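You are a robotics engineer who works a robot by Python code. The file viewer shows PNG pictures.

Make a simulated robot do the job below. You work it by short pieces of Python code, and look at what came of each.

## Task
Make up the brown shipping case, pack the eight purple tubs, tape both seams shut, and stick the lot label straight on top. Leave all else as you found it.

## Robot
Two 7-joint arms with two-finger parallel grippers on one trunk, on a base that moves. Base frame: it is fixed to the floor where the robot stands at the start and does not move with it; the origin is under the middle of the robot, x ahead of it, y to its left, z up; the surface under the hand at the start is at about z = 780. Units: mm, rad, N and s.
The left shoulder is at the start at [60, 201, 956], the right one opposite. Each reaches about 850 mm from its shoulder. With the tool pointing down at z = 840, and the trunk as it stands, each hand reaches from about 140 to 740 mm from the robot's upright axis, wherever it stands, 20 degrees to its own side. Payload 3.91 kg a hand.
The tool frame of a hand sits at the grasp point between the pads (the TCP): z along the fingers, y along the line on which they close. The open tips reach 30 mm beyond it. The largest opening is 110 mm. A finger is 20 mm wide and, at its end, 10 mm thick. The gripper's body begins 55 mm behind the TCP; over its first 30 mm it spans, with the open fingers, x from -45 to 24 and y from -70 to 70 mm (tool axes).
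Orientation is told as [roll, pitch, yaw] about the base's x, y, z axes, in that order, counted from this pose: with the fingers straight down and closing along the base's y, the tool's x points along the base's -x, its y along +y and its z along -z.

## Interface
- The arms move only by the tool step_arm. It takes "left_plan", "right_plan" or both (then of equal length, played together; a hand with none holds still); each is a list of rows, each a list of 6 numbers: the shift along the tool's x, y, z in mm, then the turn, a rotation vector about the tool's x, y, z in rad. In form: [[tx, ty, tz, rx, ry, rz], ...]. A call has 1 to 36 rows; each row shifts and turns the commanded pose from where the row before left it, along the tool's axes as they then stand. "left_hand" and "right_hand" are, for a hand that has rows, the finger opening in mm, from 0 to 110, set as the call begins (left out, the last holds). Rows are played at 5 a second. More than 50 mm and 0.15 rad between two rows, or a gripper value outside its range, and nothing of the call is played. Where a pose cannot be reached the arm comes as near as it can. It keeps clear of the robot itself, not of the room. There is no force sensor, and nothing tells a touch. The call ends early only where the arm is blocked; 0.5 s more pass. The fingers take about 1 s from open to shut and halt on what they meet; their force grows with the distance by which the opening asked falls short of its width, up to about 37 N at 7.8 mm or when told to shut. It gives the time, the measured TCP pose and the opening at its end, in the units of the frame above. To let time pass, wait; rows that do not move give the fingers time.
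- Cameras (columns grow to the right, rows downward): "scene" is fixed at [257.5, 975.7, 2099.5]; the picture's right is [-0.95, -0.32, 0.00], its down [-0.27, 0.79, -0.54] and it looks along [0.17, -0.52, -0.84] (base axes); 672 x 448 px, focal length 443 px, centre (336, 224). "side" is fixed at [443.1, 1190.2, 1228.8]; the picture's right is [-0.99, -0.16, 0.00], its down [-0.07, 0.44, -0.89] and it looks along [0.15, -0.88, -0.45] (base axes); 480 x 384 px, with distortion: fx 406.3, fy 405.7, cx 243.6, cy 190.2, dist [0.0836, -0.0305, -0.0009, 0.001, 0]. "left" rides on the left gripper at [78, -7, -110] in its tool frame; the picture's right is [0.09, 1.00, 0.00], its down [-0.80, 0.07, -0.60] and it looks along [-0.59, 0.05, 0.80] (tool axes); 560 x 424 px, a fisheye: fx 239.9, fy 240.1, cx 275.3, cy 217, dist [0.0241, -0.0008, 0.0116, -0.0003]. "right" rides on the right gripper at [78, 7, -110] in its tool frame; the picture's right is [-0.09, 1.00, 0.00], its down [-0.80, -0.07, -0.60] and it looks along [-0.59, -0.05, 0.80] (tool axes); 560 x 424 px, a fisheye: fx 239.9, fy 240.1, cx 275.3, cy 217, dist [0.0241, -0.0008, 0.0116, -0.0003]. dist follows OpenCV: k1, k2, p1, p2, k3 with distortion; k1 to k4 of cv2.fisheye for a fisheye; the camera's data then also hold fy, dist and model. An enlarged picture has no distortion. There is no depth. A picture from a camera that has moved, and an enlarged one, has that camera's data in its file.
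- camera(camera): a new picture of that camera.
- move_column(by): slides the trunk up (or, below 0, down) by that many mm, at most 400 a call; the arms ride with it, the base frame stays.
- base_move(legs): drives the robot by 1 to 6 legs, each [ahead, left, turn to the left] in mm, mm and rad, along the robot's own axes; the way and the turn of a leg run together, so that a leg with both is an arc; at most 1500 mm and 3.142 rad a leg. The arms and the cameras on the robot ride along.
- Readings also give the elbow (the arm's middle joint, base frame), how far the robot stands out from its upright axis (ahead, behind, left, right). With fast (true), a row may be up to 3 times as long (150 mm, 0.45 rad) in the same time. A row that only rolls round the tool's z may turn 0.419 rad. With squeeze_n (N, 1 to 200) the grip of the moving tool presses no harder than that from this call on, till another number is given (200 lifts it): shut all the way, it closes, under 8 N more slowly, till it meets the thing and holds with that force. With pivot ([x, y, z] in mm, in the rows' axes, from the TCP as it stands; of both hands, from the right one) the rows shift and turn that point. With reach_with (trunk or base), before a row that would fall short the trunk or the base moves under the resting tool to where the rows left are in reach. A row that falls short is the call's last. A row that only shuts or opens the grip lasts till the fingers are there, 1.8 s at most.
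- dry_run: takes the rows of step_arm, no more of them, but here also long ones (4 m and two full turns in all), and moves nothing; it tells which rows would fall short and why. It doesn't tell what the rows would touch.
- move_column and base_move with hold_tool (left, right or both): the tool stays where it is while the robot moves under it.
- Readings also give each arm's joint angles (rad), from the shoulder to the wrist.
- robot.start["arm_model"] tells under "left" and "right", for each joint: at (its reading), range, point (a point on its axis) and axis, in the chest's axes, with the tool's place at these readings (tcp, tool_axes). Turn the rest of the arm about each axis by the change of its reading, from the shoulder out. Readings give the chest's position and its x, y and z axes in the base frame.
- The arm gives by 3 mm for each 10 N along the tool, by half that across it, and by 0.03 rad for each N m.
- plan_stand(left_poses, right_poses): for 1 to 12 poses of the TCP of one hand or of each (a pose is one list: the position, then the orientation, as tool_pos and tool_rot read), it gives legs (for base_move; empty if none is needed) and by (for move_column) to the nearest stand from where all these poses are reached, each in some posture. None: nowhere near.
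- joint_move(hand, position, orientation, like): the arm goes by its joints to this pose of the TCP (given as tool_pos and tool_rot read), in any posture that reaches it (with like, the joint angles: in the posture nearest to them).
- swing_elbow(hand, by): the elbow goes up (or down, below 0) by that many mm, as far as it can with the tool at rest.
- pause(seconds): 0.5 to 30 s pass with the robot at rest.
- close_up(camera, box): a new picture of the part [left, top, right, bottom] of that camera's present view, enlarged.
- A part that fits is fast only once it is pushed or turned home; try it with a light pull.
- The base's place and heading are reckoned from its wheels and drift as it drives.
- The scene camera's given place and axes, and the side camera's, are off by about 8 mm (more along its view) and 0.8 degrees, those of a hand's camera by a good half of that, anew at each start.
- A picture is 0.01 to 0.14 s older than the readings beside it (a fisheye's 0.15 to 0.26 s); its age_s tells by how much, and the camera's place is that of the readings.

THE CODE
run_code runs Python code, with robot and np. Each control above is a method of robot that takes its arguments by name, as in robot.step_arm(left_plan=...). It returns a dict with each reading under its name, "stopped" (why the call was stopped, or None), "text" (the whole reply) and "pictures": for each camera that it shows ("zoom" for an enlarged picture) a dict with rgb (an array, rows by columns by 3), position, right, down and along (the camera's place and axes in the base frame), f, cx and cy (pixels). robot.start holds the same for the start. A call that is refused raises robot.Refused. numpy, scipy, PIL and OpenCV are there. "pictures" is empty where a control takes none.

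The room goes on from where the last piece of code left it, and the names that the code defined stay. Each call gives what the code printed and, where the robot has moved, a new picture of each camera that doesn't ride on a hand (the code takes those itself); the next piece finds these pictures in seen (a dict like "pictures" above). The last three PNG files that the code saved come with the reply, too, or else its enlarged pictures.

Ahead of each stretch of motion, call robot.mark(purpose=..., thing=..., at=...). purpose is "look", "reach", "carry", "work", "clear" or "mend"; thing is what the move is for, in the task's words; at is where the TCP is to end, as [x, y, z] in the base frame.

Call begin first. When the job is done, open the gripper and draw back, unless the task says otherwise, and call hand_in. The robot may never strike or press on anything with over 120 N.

Request:
begin()

```text
The code runs in /workdir/runs/start0.
time_s: 0.0
left_tool_pos: [442.9, 239.2, 1080.8]
left_tool_rot: [0.0, 0.002, -0.001]
left_width: 109.8
left_joint angles: [-0.188, 0.232, 0.016, 1.351, -0.347, 1.628, 0.197]
left_elbow: [135.8, 297.9, 1272.1]
right_tool_pos: [367.3, -87.2, 1069.9]
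right_tool_rot: [0.001, 0.002, -0.001]
right_width: 109.9
right_joint angles: [-0.527, 0.209, 0.106, 1.587, -0.302, 1.56, 0.67]
right_elbow: [123.3, -282.2, 1281.7]
trunk travel left (down, up): [-400.0, 190.0]
robot x, y, heading: [-1.0, -0.1, -0.001]
stands out: [489.0, 287.0, 369.0, 356.0]
chest position: [1.8, 0.4, 956.2]
chest axes: [[1.0, 0.0, -0.0015], [0.0, 1.0, -0.0003], [0.0015, 0.0003, 1.0]]
at 0 s; pictures: scene, side
```

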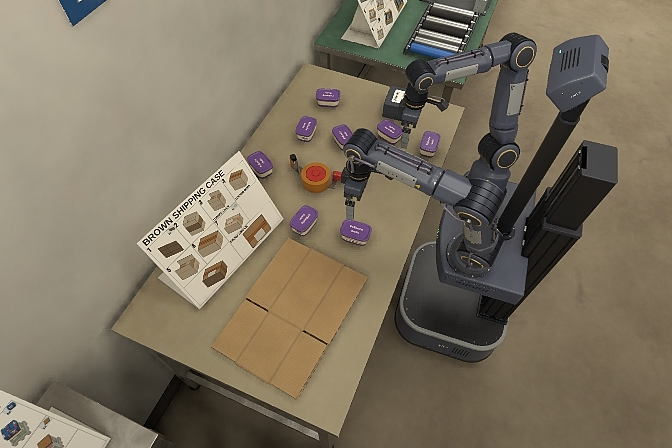

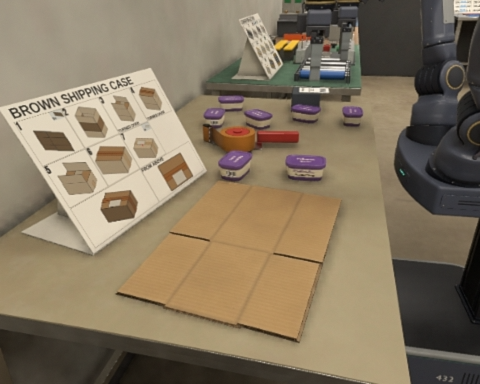

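```python
import numpy as np, cv2
from PIL import Image
print(robot.start.keys())
print(robot.start['arm_model'])
def save(p,name):
    Image.fromarray(np.asarray(p['rgb']).astype(np.uint8)).save(name)
def zoom(cam,box,name):
    r=robot.close_up(camera=cam,box=box)
    p=r['pictures']['zoom']
    save(p,name)
    return p
z1=zoom('side',[0,55,215,260],'z1.png')
z2=zoom('scene',[130,140,290,315],'z2.png')
z3=zoom('side',[180,70,380,200],'z3.png')
print({k:v for k,v in z1.items() if k!='rgb'}, z1['rgb'].shape)
```

```text
dict_keys(['stopped', 'text', 'time_s', 'left_tool_pos', 'left_tool_rot', 'left_width', 'left_joint angles', 'left_elbow', 'right_tool_pos', 'right_tool_rot', 'right_width', 'right_joint angles', 'right_elbow', 'trunk travel left (down, up)', 'robot x, y, heading', 'stands out', 'chest position', 'chest axes', 'pictures', 'arm_model'])
{'left': {'at': [-0.1885, 0.2323, 0.01641, 1.35176, -0.34697, 1.62752, 0.19687], 'range': [[-2.25147, 2.25147], [-1.46608, 2.05949], [-2.56563, 2.56563], [0.03491, 2.6529], [-2.86234, 2.86234], [-2.00713, 2.00713], [-3.00197, 3.00197]], 'point': [[58.8, 146.0, -150.8], [58.6, 201.1, 0.4], [81.4, 230.8, 94.6], [134.6, 300.2, 314.5], [232.3, 280.7, 320.3], [440.0, 239.2, 332.8], [440.2, 239.3, 262.8]], 'axis': [[-0.0014, 0.3426, 0.9395], [0.1878, 0.9228, -0.3363], [-0.2247, -0.2929, -0.9294], [0.2035, 0.9186, -0.3388], [-0.979, 0.1952, -0.0586], [0.1955, 0.9807, 0.0007], [-0.002, -0.0003, 1.0]], 'slides': [False, False, False, False, False, False, False], 'tcp': [440.4, 239.3, 127.8], 'tool_axes': [[-1.0, -0.0001, -0.002], [-0.0001, 1.0, 0.0003], [0.002, 0.0003, -1.0]]}, 'right': {'at': [-0.52796, 0.20909, 0.10612, 1.58685, -0.30212, 1.5605, 0.66986], 'range': [[-2.25147, 2.25147], [-1.46608, 2.05949], [-2.56563, 2.56563],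 [0.03491, 2.6529], [-2.86234, 2.86234], [-2.00713, 2.00713], [-3.00197, 3.00197]], 'point': [[58.8, -146.4, -150.9], [58.6, -201.7, 0.3], [76.7, -225.7, 97.1], [118.7, -281.9, 323.0], [197.0, -219.9, 322.2], [363.3, -88.2, 320.4], [363.5, -88.2, 250.4]], 'axis': [[0.0014, 0.3432, -0.9393], [-0.5042, 0.8114, 0.2957], [0.1779, -0.2375, 0.955], [-0.5909, 0.7502, 0.2967], [0.7839, 0.6208, -0.0086], [-0.6209, 0.7839, -0.0009], [0.0019, 0.0003, -1.0]], 'slides': [False, False, False, False, False, False, False], 'tcp': [363.7, -88.2, 115.4], 'tool_axes': [[-1.0, 0.0001, -0.0019], [0.0001, 1.0, 0.0003], [0.0019, 0.0003, -1.0]]}}
{'position': array([ 443.1, 1190.2, 1228.8]), 'right': array([-0.9865, -0.1639,  0.    ]), 'down': array([-0.0734,  0.4417, -0.8942]), 'along': array([ 0.1466, -0.8821, -0.4478]), 'f': 765.4, 'cx': 452.7, 'cy': 252.5, 'age_s': 0.096} (384, 480, 3)
at 0 s; pictures: z1.png, z2.png, z3.png
```

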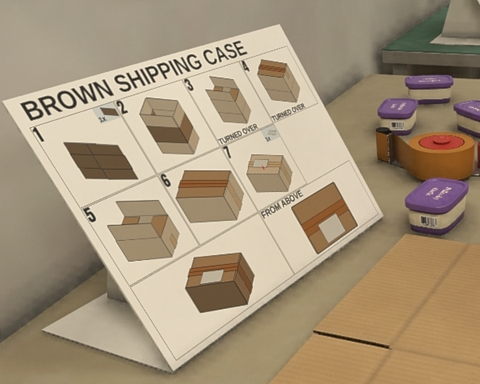

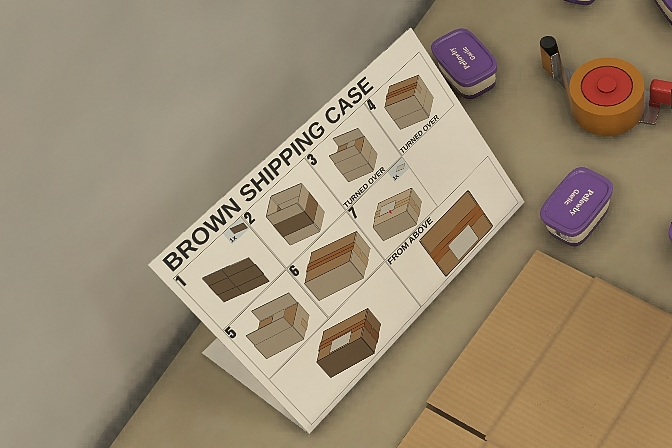

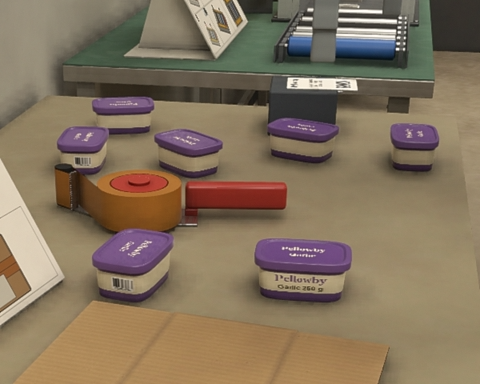

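```python
def zoom2(cam,box,name,s=2):
    r=robot.close_up(camera=cam,box=box)
    p=r['pictures']['zoom']
    im=Image.fromarray(np.asarray(p['rgb']).astype(np.uint8))
    im=im.resize((im.width*s,im.height*s),Image.LANCZOS); im.save(name)
    return p
a=zoom2('side',[20,85,120,165],'z1.png')
b=zoom2('side',[90,70,190,150],'z2.png')
c=zoom2('side',[40,130,160,230],'z3.png')
```

```text
at 0 s; pictures: z1.png, z2.png, z3.png
```

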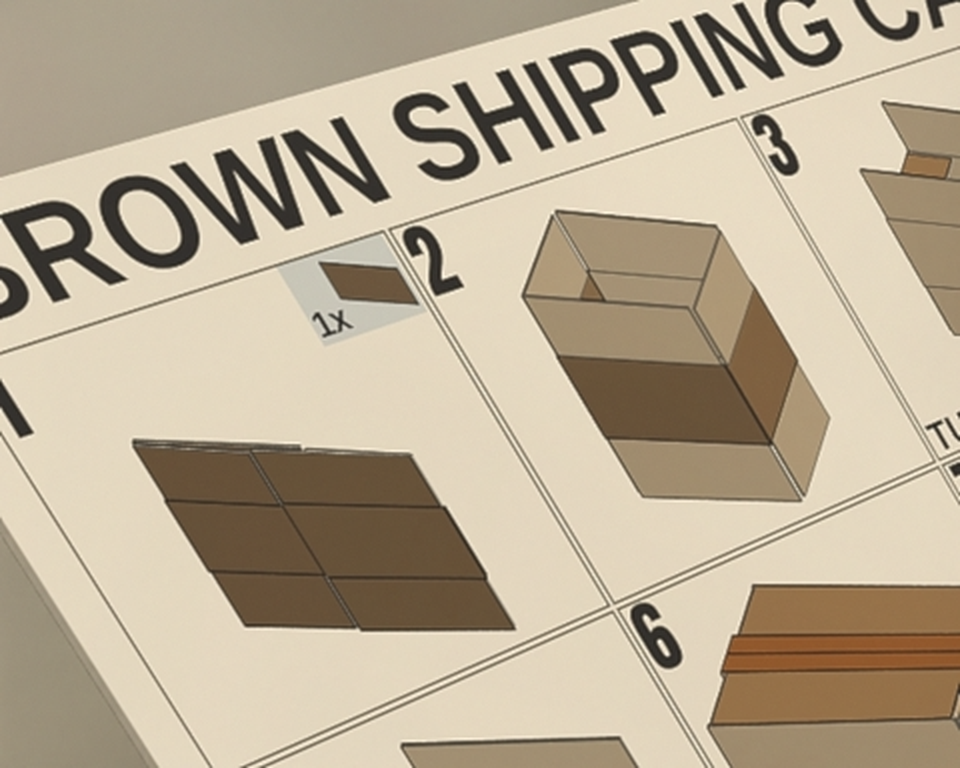

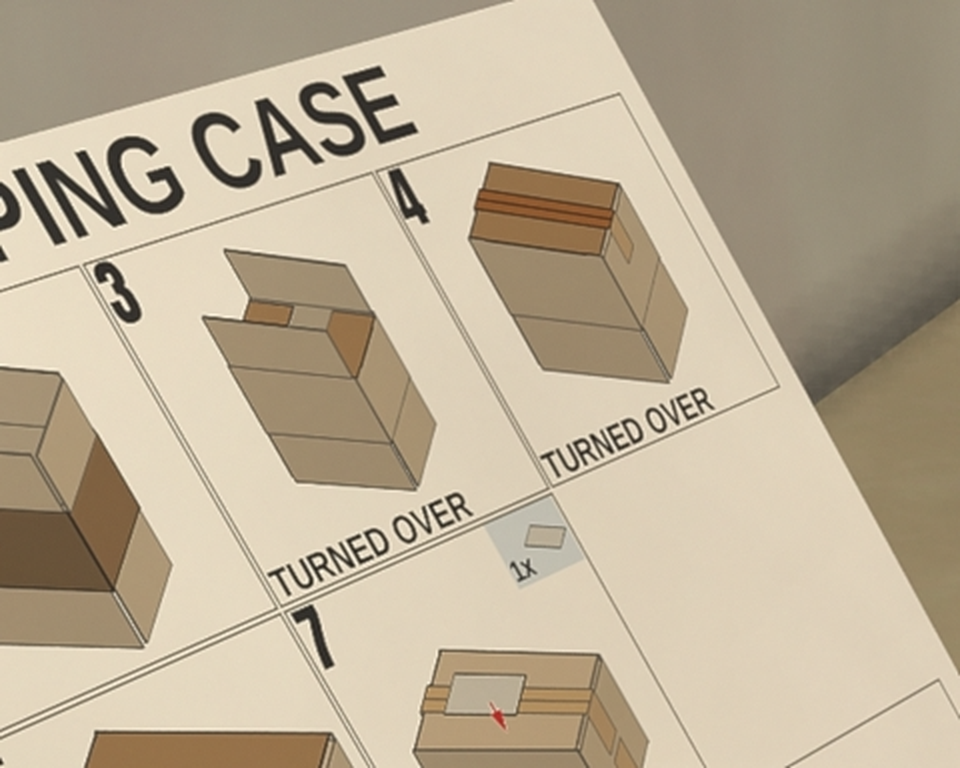

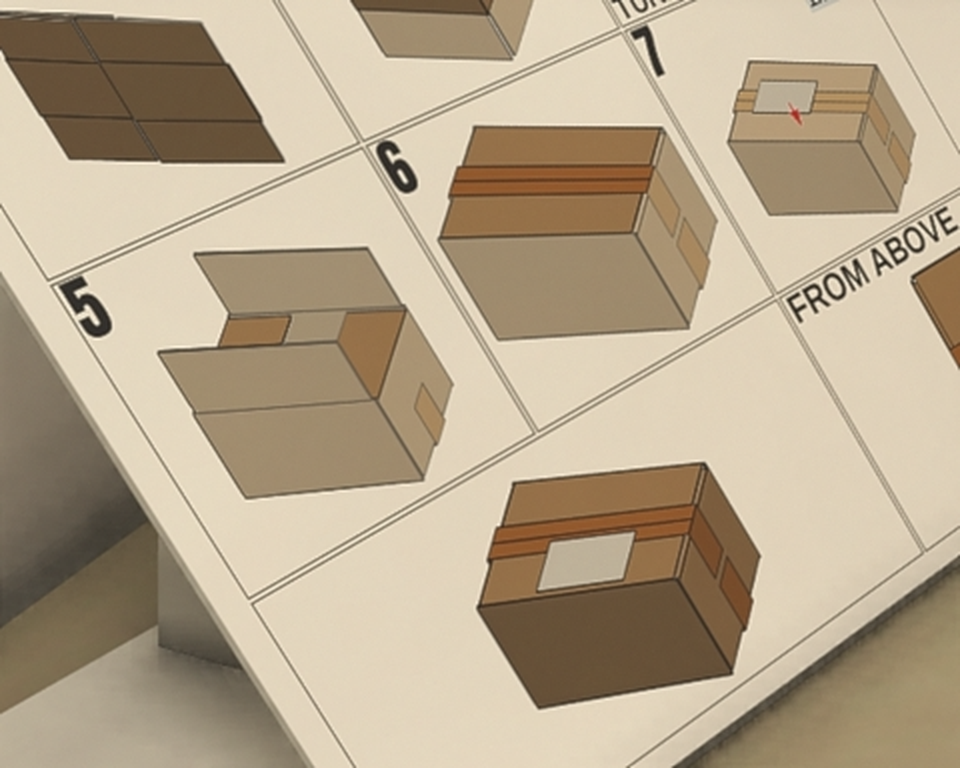

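```python
a=zoom2('side',[120,120,210,200],'z1.png')
L=robot.camera(camera='left')['pictures']['left']; R=robot.camera(camera='right')['pictures']['right']
def save2(p,name,s=2):
    im=Image.fromarray(np.asarray(p['rgb']).astype(np.uint8)); im.resize((im.width*s,im.height*s),Image.LANCZOS).save(name)
save2(L,'z2.png');save2(R,'z3.png')
print({k:v for k,v in L.items() if k!='rgb'})
print({k:v for k,v in R.items() if k!='rgb'})
for c in ['scene','side']: print({k:v for k,v in robot.start['pictures'][c].items() if k!='rgb'})
```

```text
{'position': array([ 366.2,  232.8, 1190.9]), 'right': array([-0.0889,  0.996 , -0.0018]), 'down': array([0.8018, 0.0726, 0.5932]), 'along': array([ 0.5909,  0.0513, -0.8051]), 'f': 239.9, 'cx': 275.3, 'cy': 217.0, 'fy': 240.1, 'dist': array([ 0.0241, -0.0008,  0.0116, -0.0003]), 'model': 'fisheye', 'age_s': 0.195}
{'position': array([ 289. ,  -82.3, 1178.4]), 'right': array([8.790e-02, 9.961e-01, 1.000e-04]), 'down': array([ 0.8015, -0.0708,  0.5938]), 'along': array([ 0.5914, -0.0521, -0.8046]), 'f': 239.9, 'cx': 275.3, 'cy': 217.0, 'fy': 240.1, 'dist': array([ 0.0241, -0.0008,  0.0116, -0.0003]), 'model': 'fisheye', 'age_s': 0.189}
{'position': array([ 257.5,  975.7, 2099.5]), 'right': array([-0.947 , -0.3213,  0.    ]), 'down': array([-0.2694,  0.7942, -0.5447]), 'along': array([ 0.175 , -0.5158, -0.8386]), 'f': 442.6, 'cx': 336.0, 'cy': 224.0, 'age_s': 0.111}
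{'position': array([ 443.1, 1190.2, 1228.8]), 'right': array([-0.9865, -0.1639,  0.    ]), 'down': array([-0.0734,  0.4417, -0.8942]), 'along': array([ 0.1466, -0.8821, -0.4478]), 'f': 406.3, 'cx': 243.6, 'cy': 190.2, 'fy': 405.7, 'dist': array([ 0.0836, -0.0305, -0.0009,  0.001 ,  0.    ]), 'model': 'radial', 'age_s': 0.096}
at 0 s; pictures: z1.png, z2.png, z3.png
```

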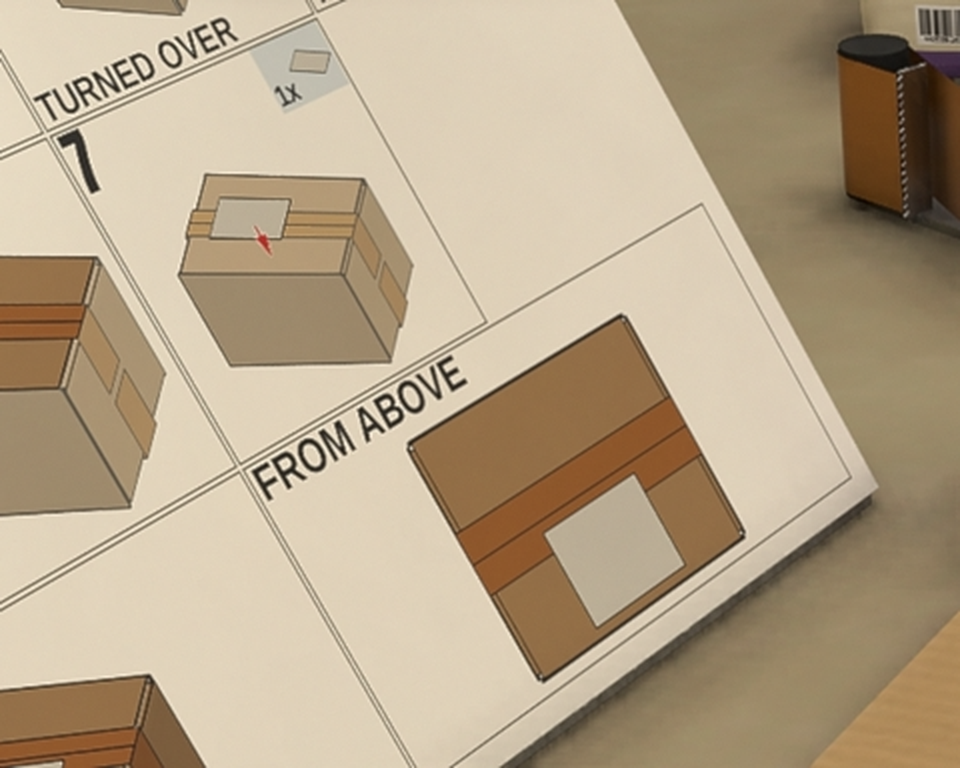

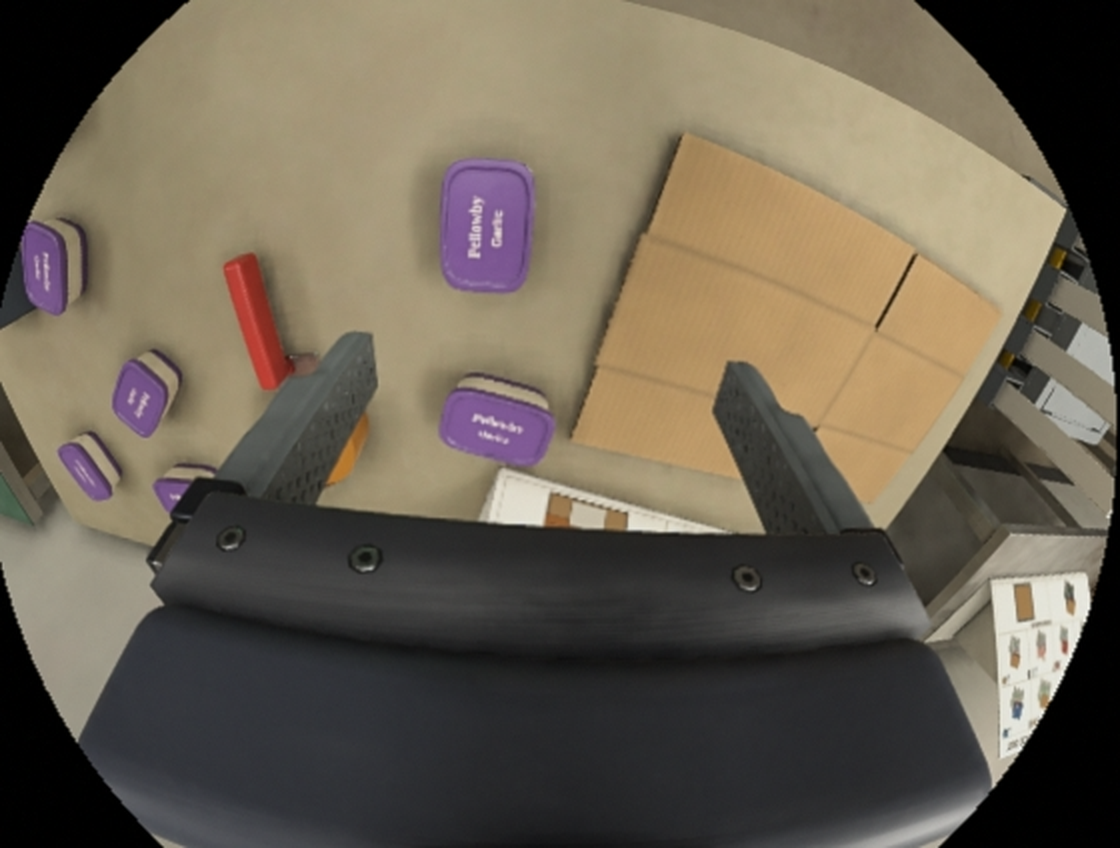

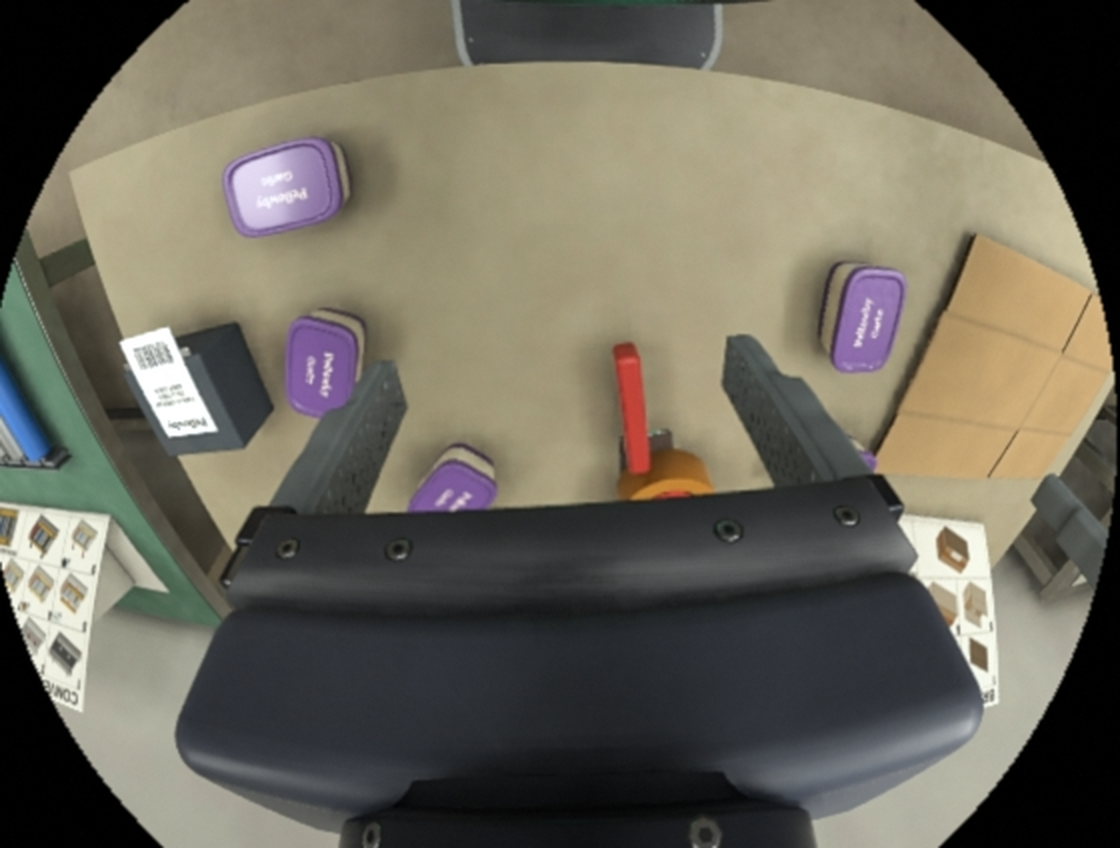

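```python
helpers = r'''
import numpy as np, cv2
from PIL import Image, ImageDraw
from scipy.spatial.transform import Rotation as Rot, Slerp
def cam_R(p):
    r=np.array(p['right'],float);d=np.array(p['down'],float);a=np.array(p['along'],float)
    M=np.stack([r,d,a]); U,_,Vt=np.linalg.svd(M); return U@Vt
def proj(p,X):
    X=np.asarray(X,float); sh=X.shape[:-1]; X=X.reshape(-1,3)
    c=(X-np.array(p['position'],float))@cam_R(p).T
    f=p['f']; fy=p.get('fy',f); m=p.get('model')
    if m=='fisheye':
        r=np.hypot(c[:,0],c[:,1]); th=np.arctan2(r,c[:,2]); k=p['dist']
        td=th*(1+k[0]*th**2+k[1]*th**4+k[2]*th**6+k[3]*th**8); s=td/np.maximum(r,1e-9)
        x=c[:,0]*s;y=c[:,1]*s
    else:
        z=np.where(c[:,2]>1,c[:,2],1e-3)
        x=c[:,0]/z;y=c[:,1]/z
        if m=='radial':
            k1,k2,p1,p2,k3=p['dist']; r2=x*x+y*y; r2=np.minimum(r2,2.0); g=1+k1*r2+k2*r2**2+k3*r2**3
            x,y=x*g+2*p1*x*y+p2*(r2+2*x*x), y*g+p1*(r2+2*y*y)+2*p2*x*y
    return np.stack([f*x+p['cx'],fy*y+p['cy']],-1).reshape(sh+(2,))
def ray(p,uv):
    f=p['f']; fy=p.get('fy',f); m=p.get('model')
    x=(uv[0]-p['cx'])/f; y=(uv[1]-p['cy'])/fy
    if m=='fisheye':
        td=np.hypot(x,y); th=td; k=p['dist']
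        for i in range(30): th=td/(1+k[0]*th**2+k[1]*th**4+k[2]*th**6+k[3]*th**8)
        s=np.sin(th)/max(td,1e-9); c=np.array([x*s,y*s,np.cos(th)])
    else:
        if m=='radial':
            k1,k2,p1,p2,k3=p['dist']; x0,y0=x,y
            for i in range(30):
                r2=x*x+y*y; g=1+k1*r2+k2*r2**2+k3*r2**3
                x,y=(x0-2*p1*x*y-p2*(r2+2*x*x))/g,(y0-p1*(r2+2*y*y)-2*p2*x*y)/g
        c=np.array([x,y,1.0])
    d=cam_R(p).T@c
    return np.array(p['position'],float), d/np.linalg.norm(d)
def onz(p,uv,z):
    o,d=ray(p,uv); return o+d*(z-o[2])/d[2]
def onplane(p,uv,P0,n):
    o,d=ray(p,uv); n=np.asarray(n,float); return o+d*((np.asarray(P0)-o)@n)/(d@n)
def tri(*obs):
    A=np.zeros((3,3));b=np.zeros(3);rs=[]
    for p,uv in obs:
        o,d=ray(p,uv);M=np.eye(3)-np.outer(d,d);A+=M;b+=M@o;rs.append((o,M))
    X=np.linalg.solve(A,b)
    return X,[round(float(np.linalg.norm(M@(X-o))),1) for o,M in rs]
def ortho(p,xr,yr,z,s=1.0,grid=50,name=None):
    # up = +x, left = +y
    xs=np.arange(xr[1],xr[0],-1/s); ys=np.arange(yr[1],yr[0],-1/s)
    X,Y=np.meshgrid(xs,ys,indexing='ij')
    uv=proj(p,np.stack([X,Y,np.full_like(X,z)],-1)).astype(np.float32)
    im=cv2.remap(np.asarray(p['rgb']).astype(np.uint8),uv[...,0],uv[...,1],cv2.INTER_CUBIC)
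    im=Image.fromarray(im); d=ImageDraw.Draw(im,'RGBA')
    if grid:
        for x in range(int(np.ceil(xr[0]/grid))*grid,int(xr[1])+1,grid):
            v=(xr[1]-x)*s; d.line([(0,v),(im.width,v)],fill=(0,255,255,70)); d.text((2,v),str(x),fill=(255,255,0,255))
        for y in range(int(np.ceil(yr[0]/grid))*grid,int(yr[1])+1,grid):
            u=(yr[1]-y)*s; d.line([(u,0),(u,im.height)],fill=(0,255,255,70)); d.text((u+1,2),str(y),fill=(255,255,0,255))
    if name: im.save(name)
    return im
def save(p,name,s=1):
    im=Image.fromarray(np.asarray(p['rgb']).astype(np.uint8))
    if s!=1: im=im.resize((int(im.width*s),int(im.height*s)),Image.LANCZOS)
    im.save(name); return im
'''
open('/workdir/helpers.py','w').write(helpers)
exec(helpers)
S0=robot.start['pictures']['scene']; D0=robot.start['pictures']['side']; L0=L; R0=R
ortho(S0,(100,950),(-650,900),780,0.8,name='z1.png')
ortho(L0,(100,950),(-300,900),780,1,name='z2.png')
ortho(R0,(100,950),(-650,600),780,1,name='z3.png')
```

```text
at 0 s; pictures: z1.png, z2.png, z3.png
```

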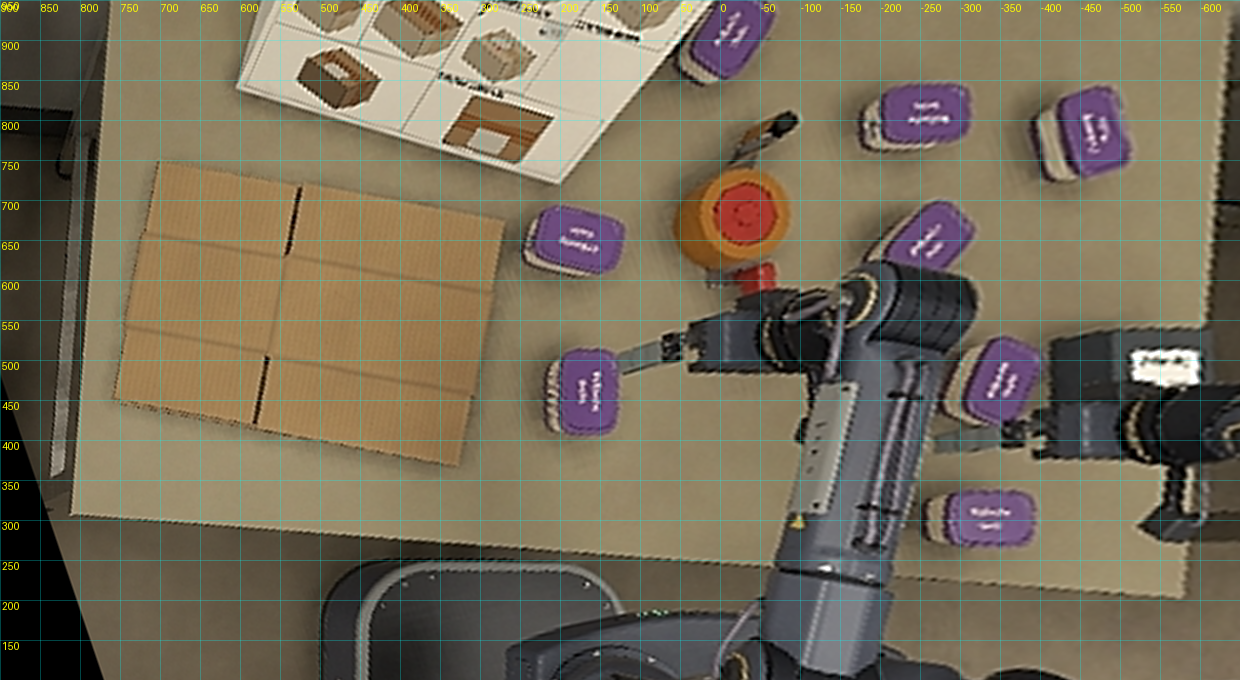

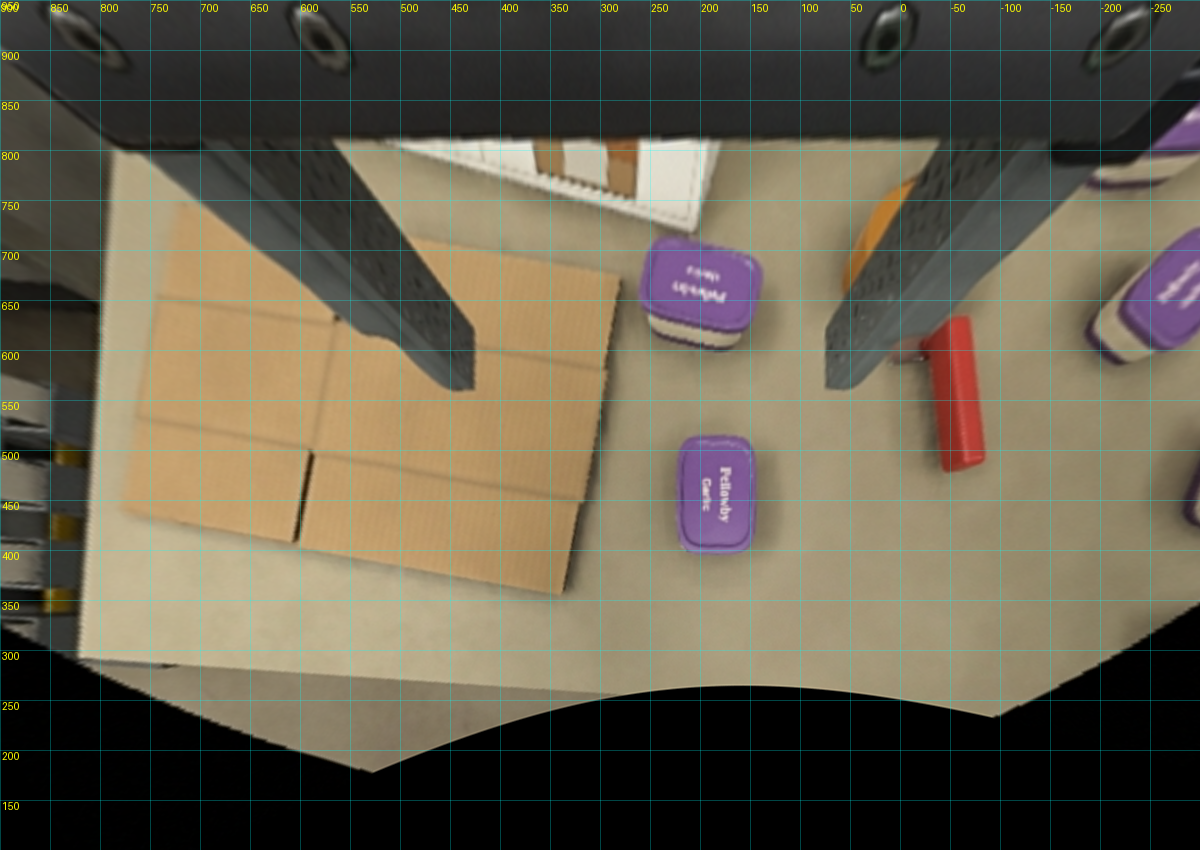

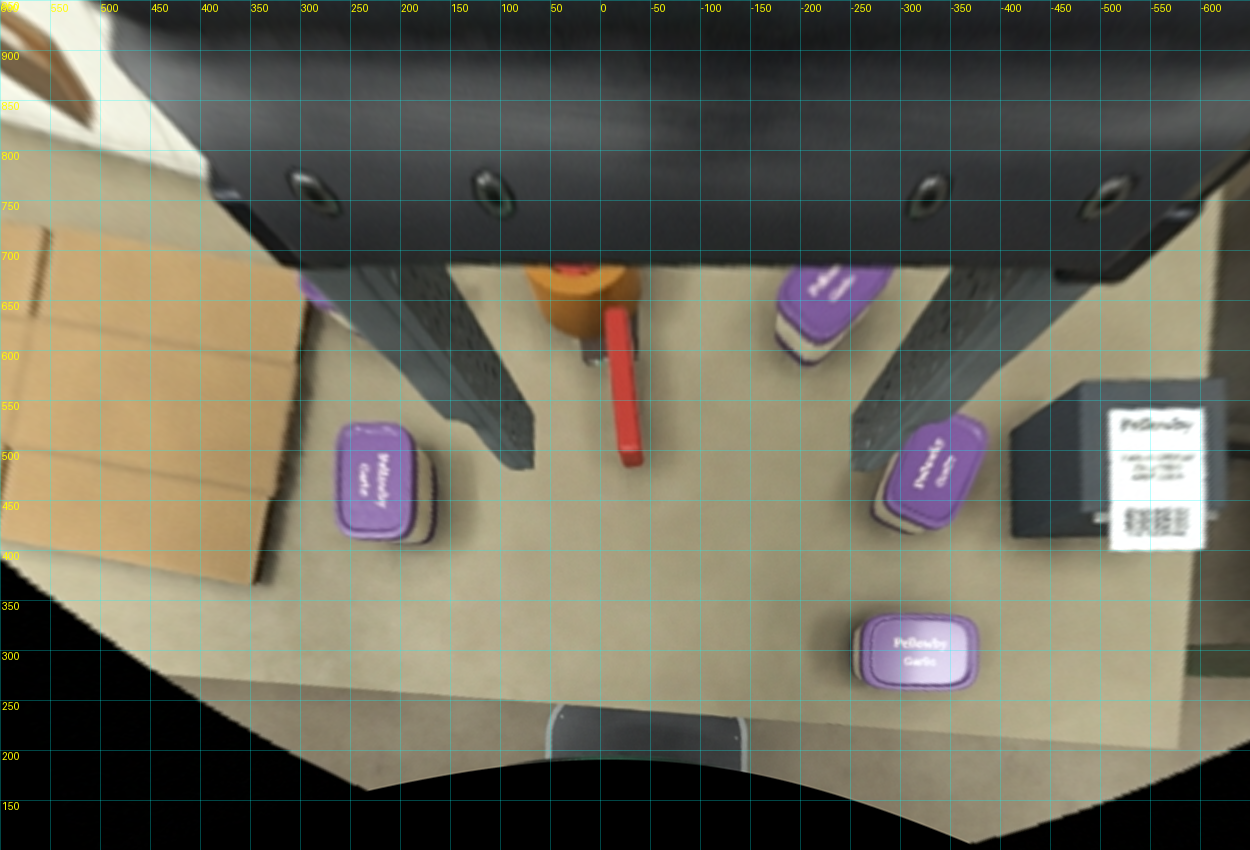

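```python
a=zoom2('side',[105,170,355,350],'z1.png')
b=zoom2('side',[230,260,330,350],'z2.png')
c=zoom2('side',[110,250,250,340],'z3.png')
```

```text
at 0 s; pictures: z1.png, z2.png, z3.png
```

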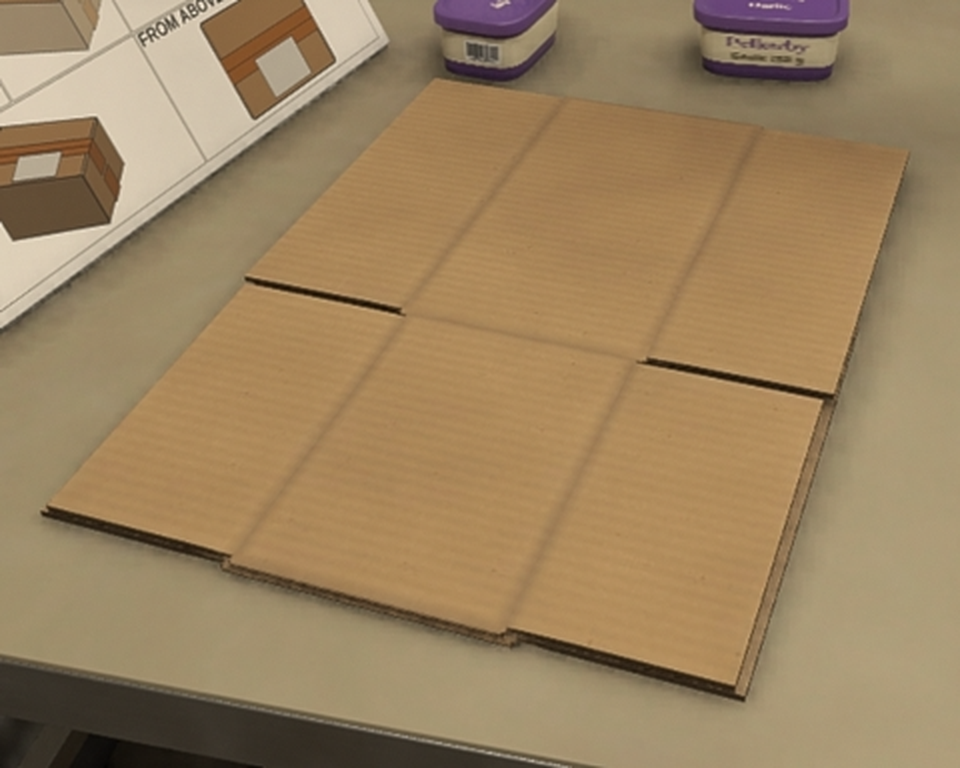

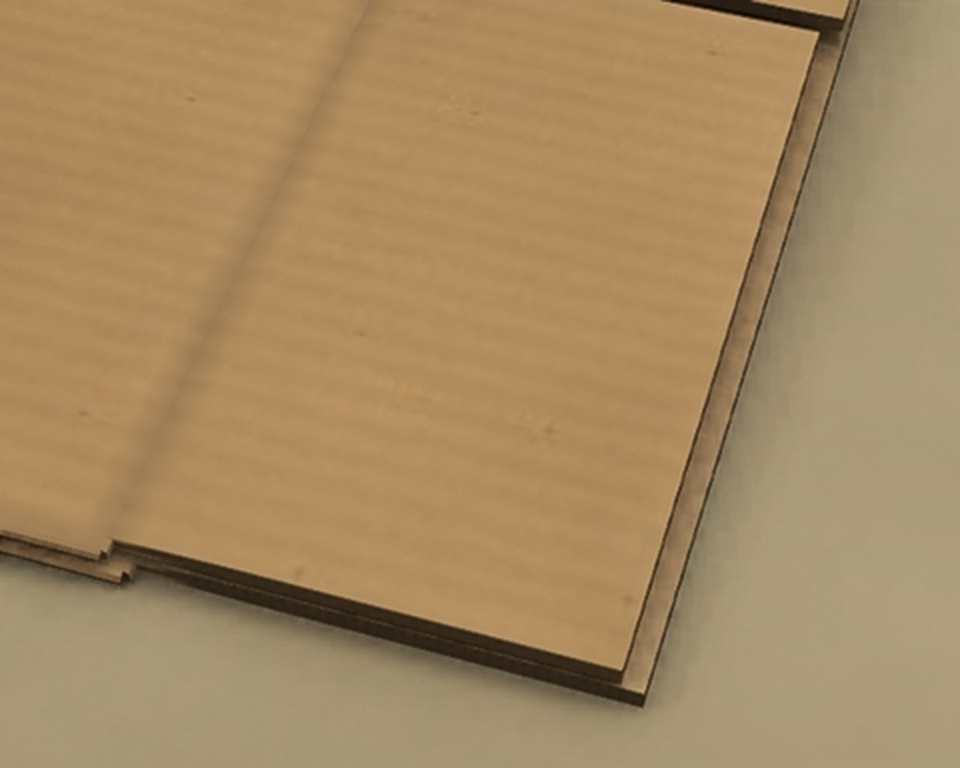

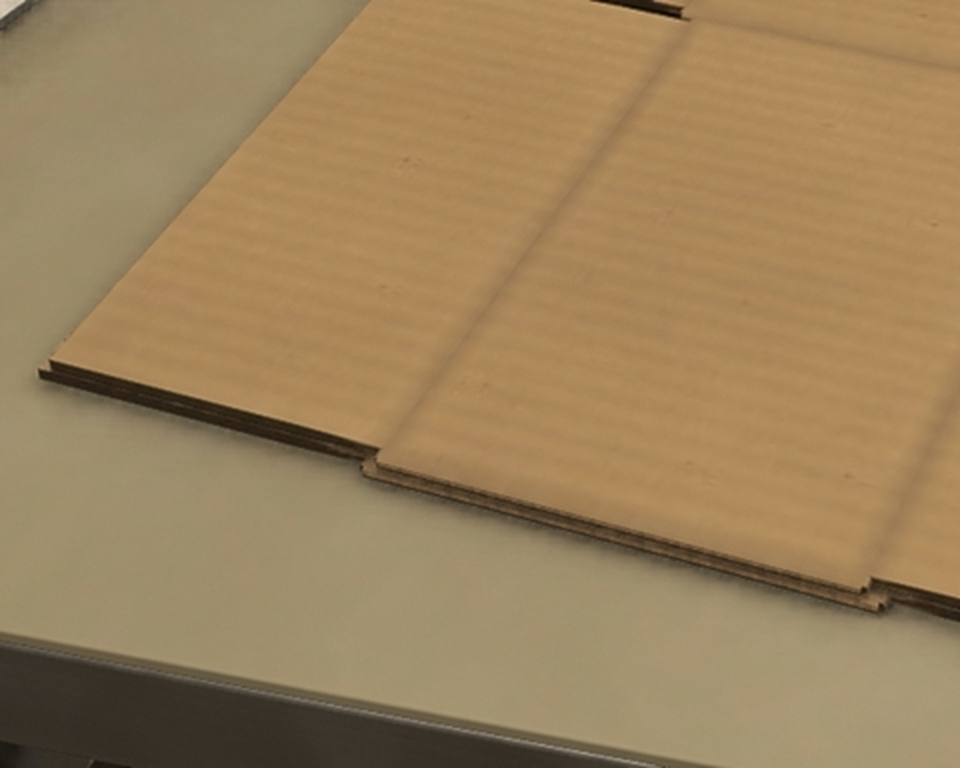

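```python
a=zoom2('side',[195,105,305,170],'z1.png')
b=zoom2('scene',[275,140,365,205],'z2.png')
c=zoom2('right',[280,160,380,260],'z3.png')
```

```text
at 0 s; pictures: z1.png, z2.png, z3.png
```

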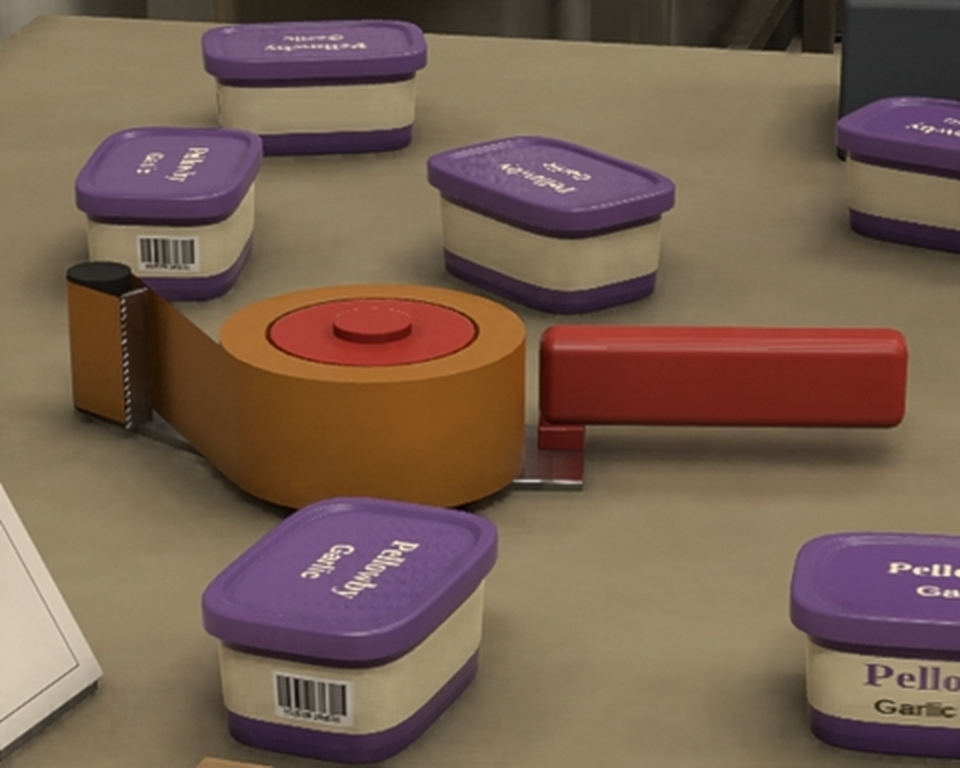

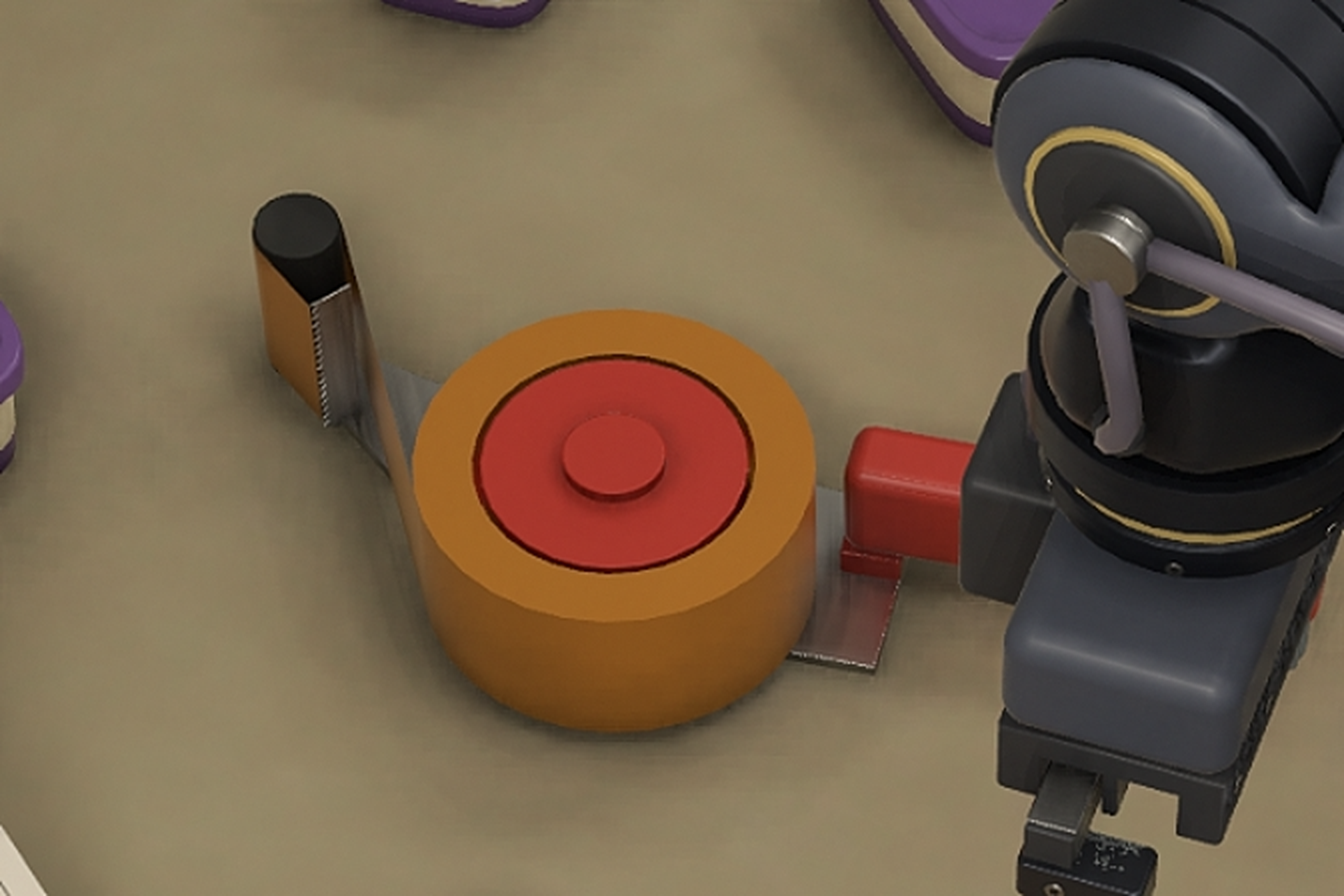

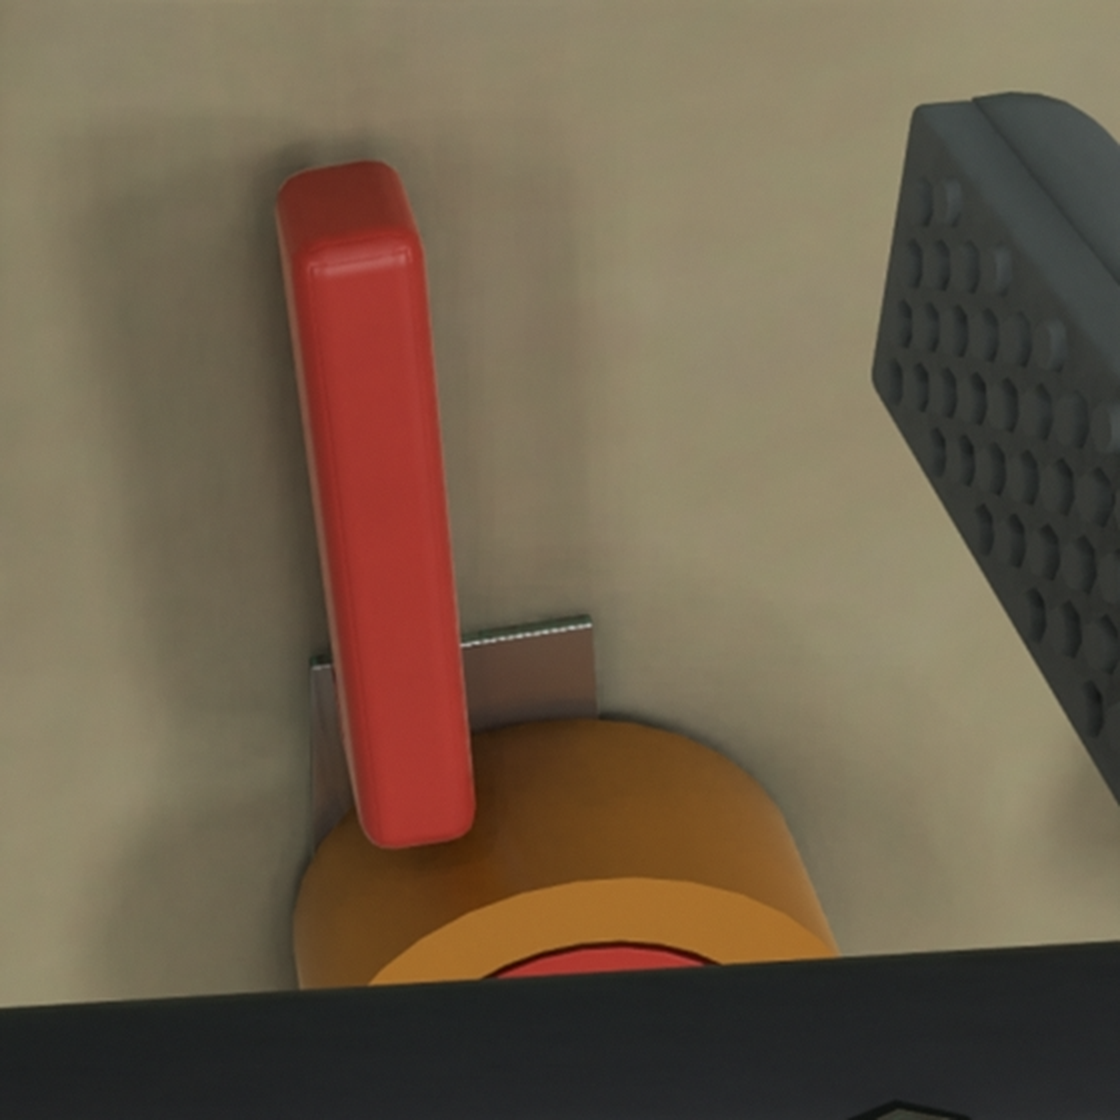

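```python
a=zoom2('right',[45,145,150,240],'z1.png')
b=zoom2('side',[275,75,355,135],'z2.png')
c=zoom2('right',[420,100,560,250],'z3.png')
```

```text
at 0 s; pictures: z1.png, z2.png, z3.png
```

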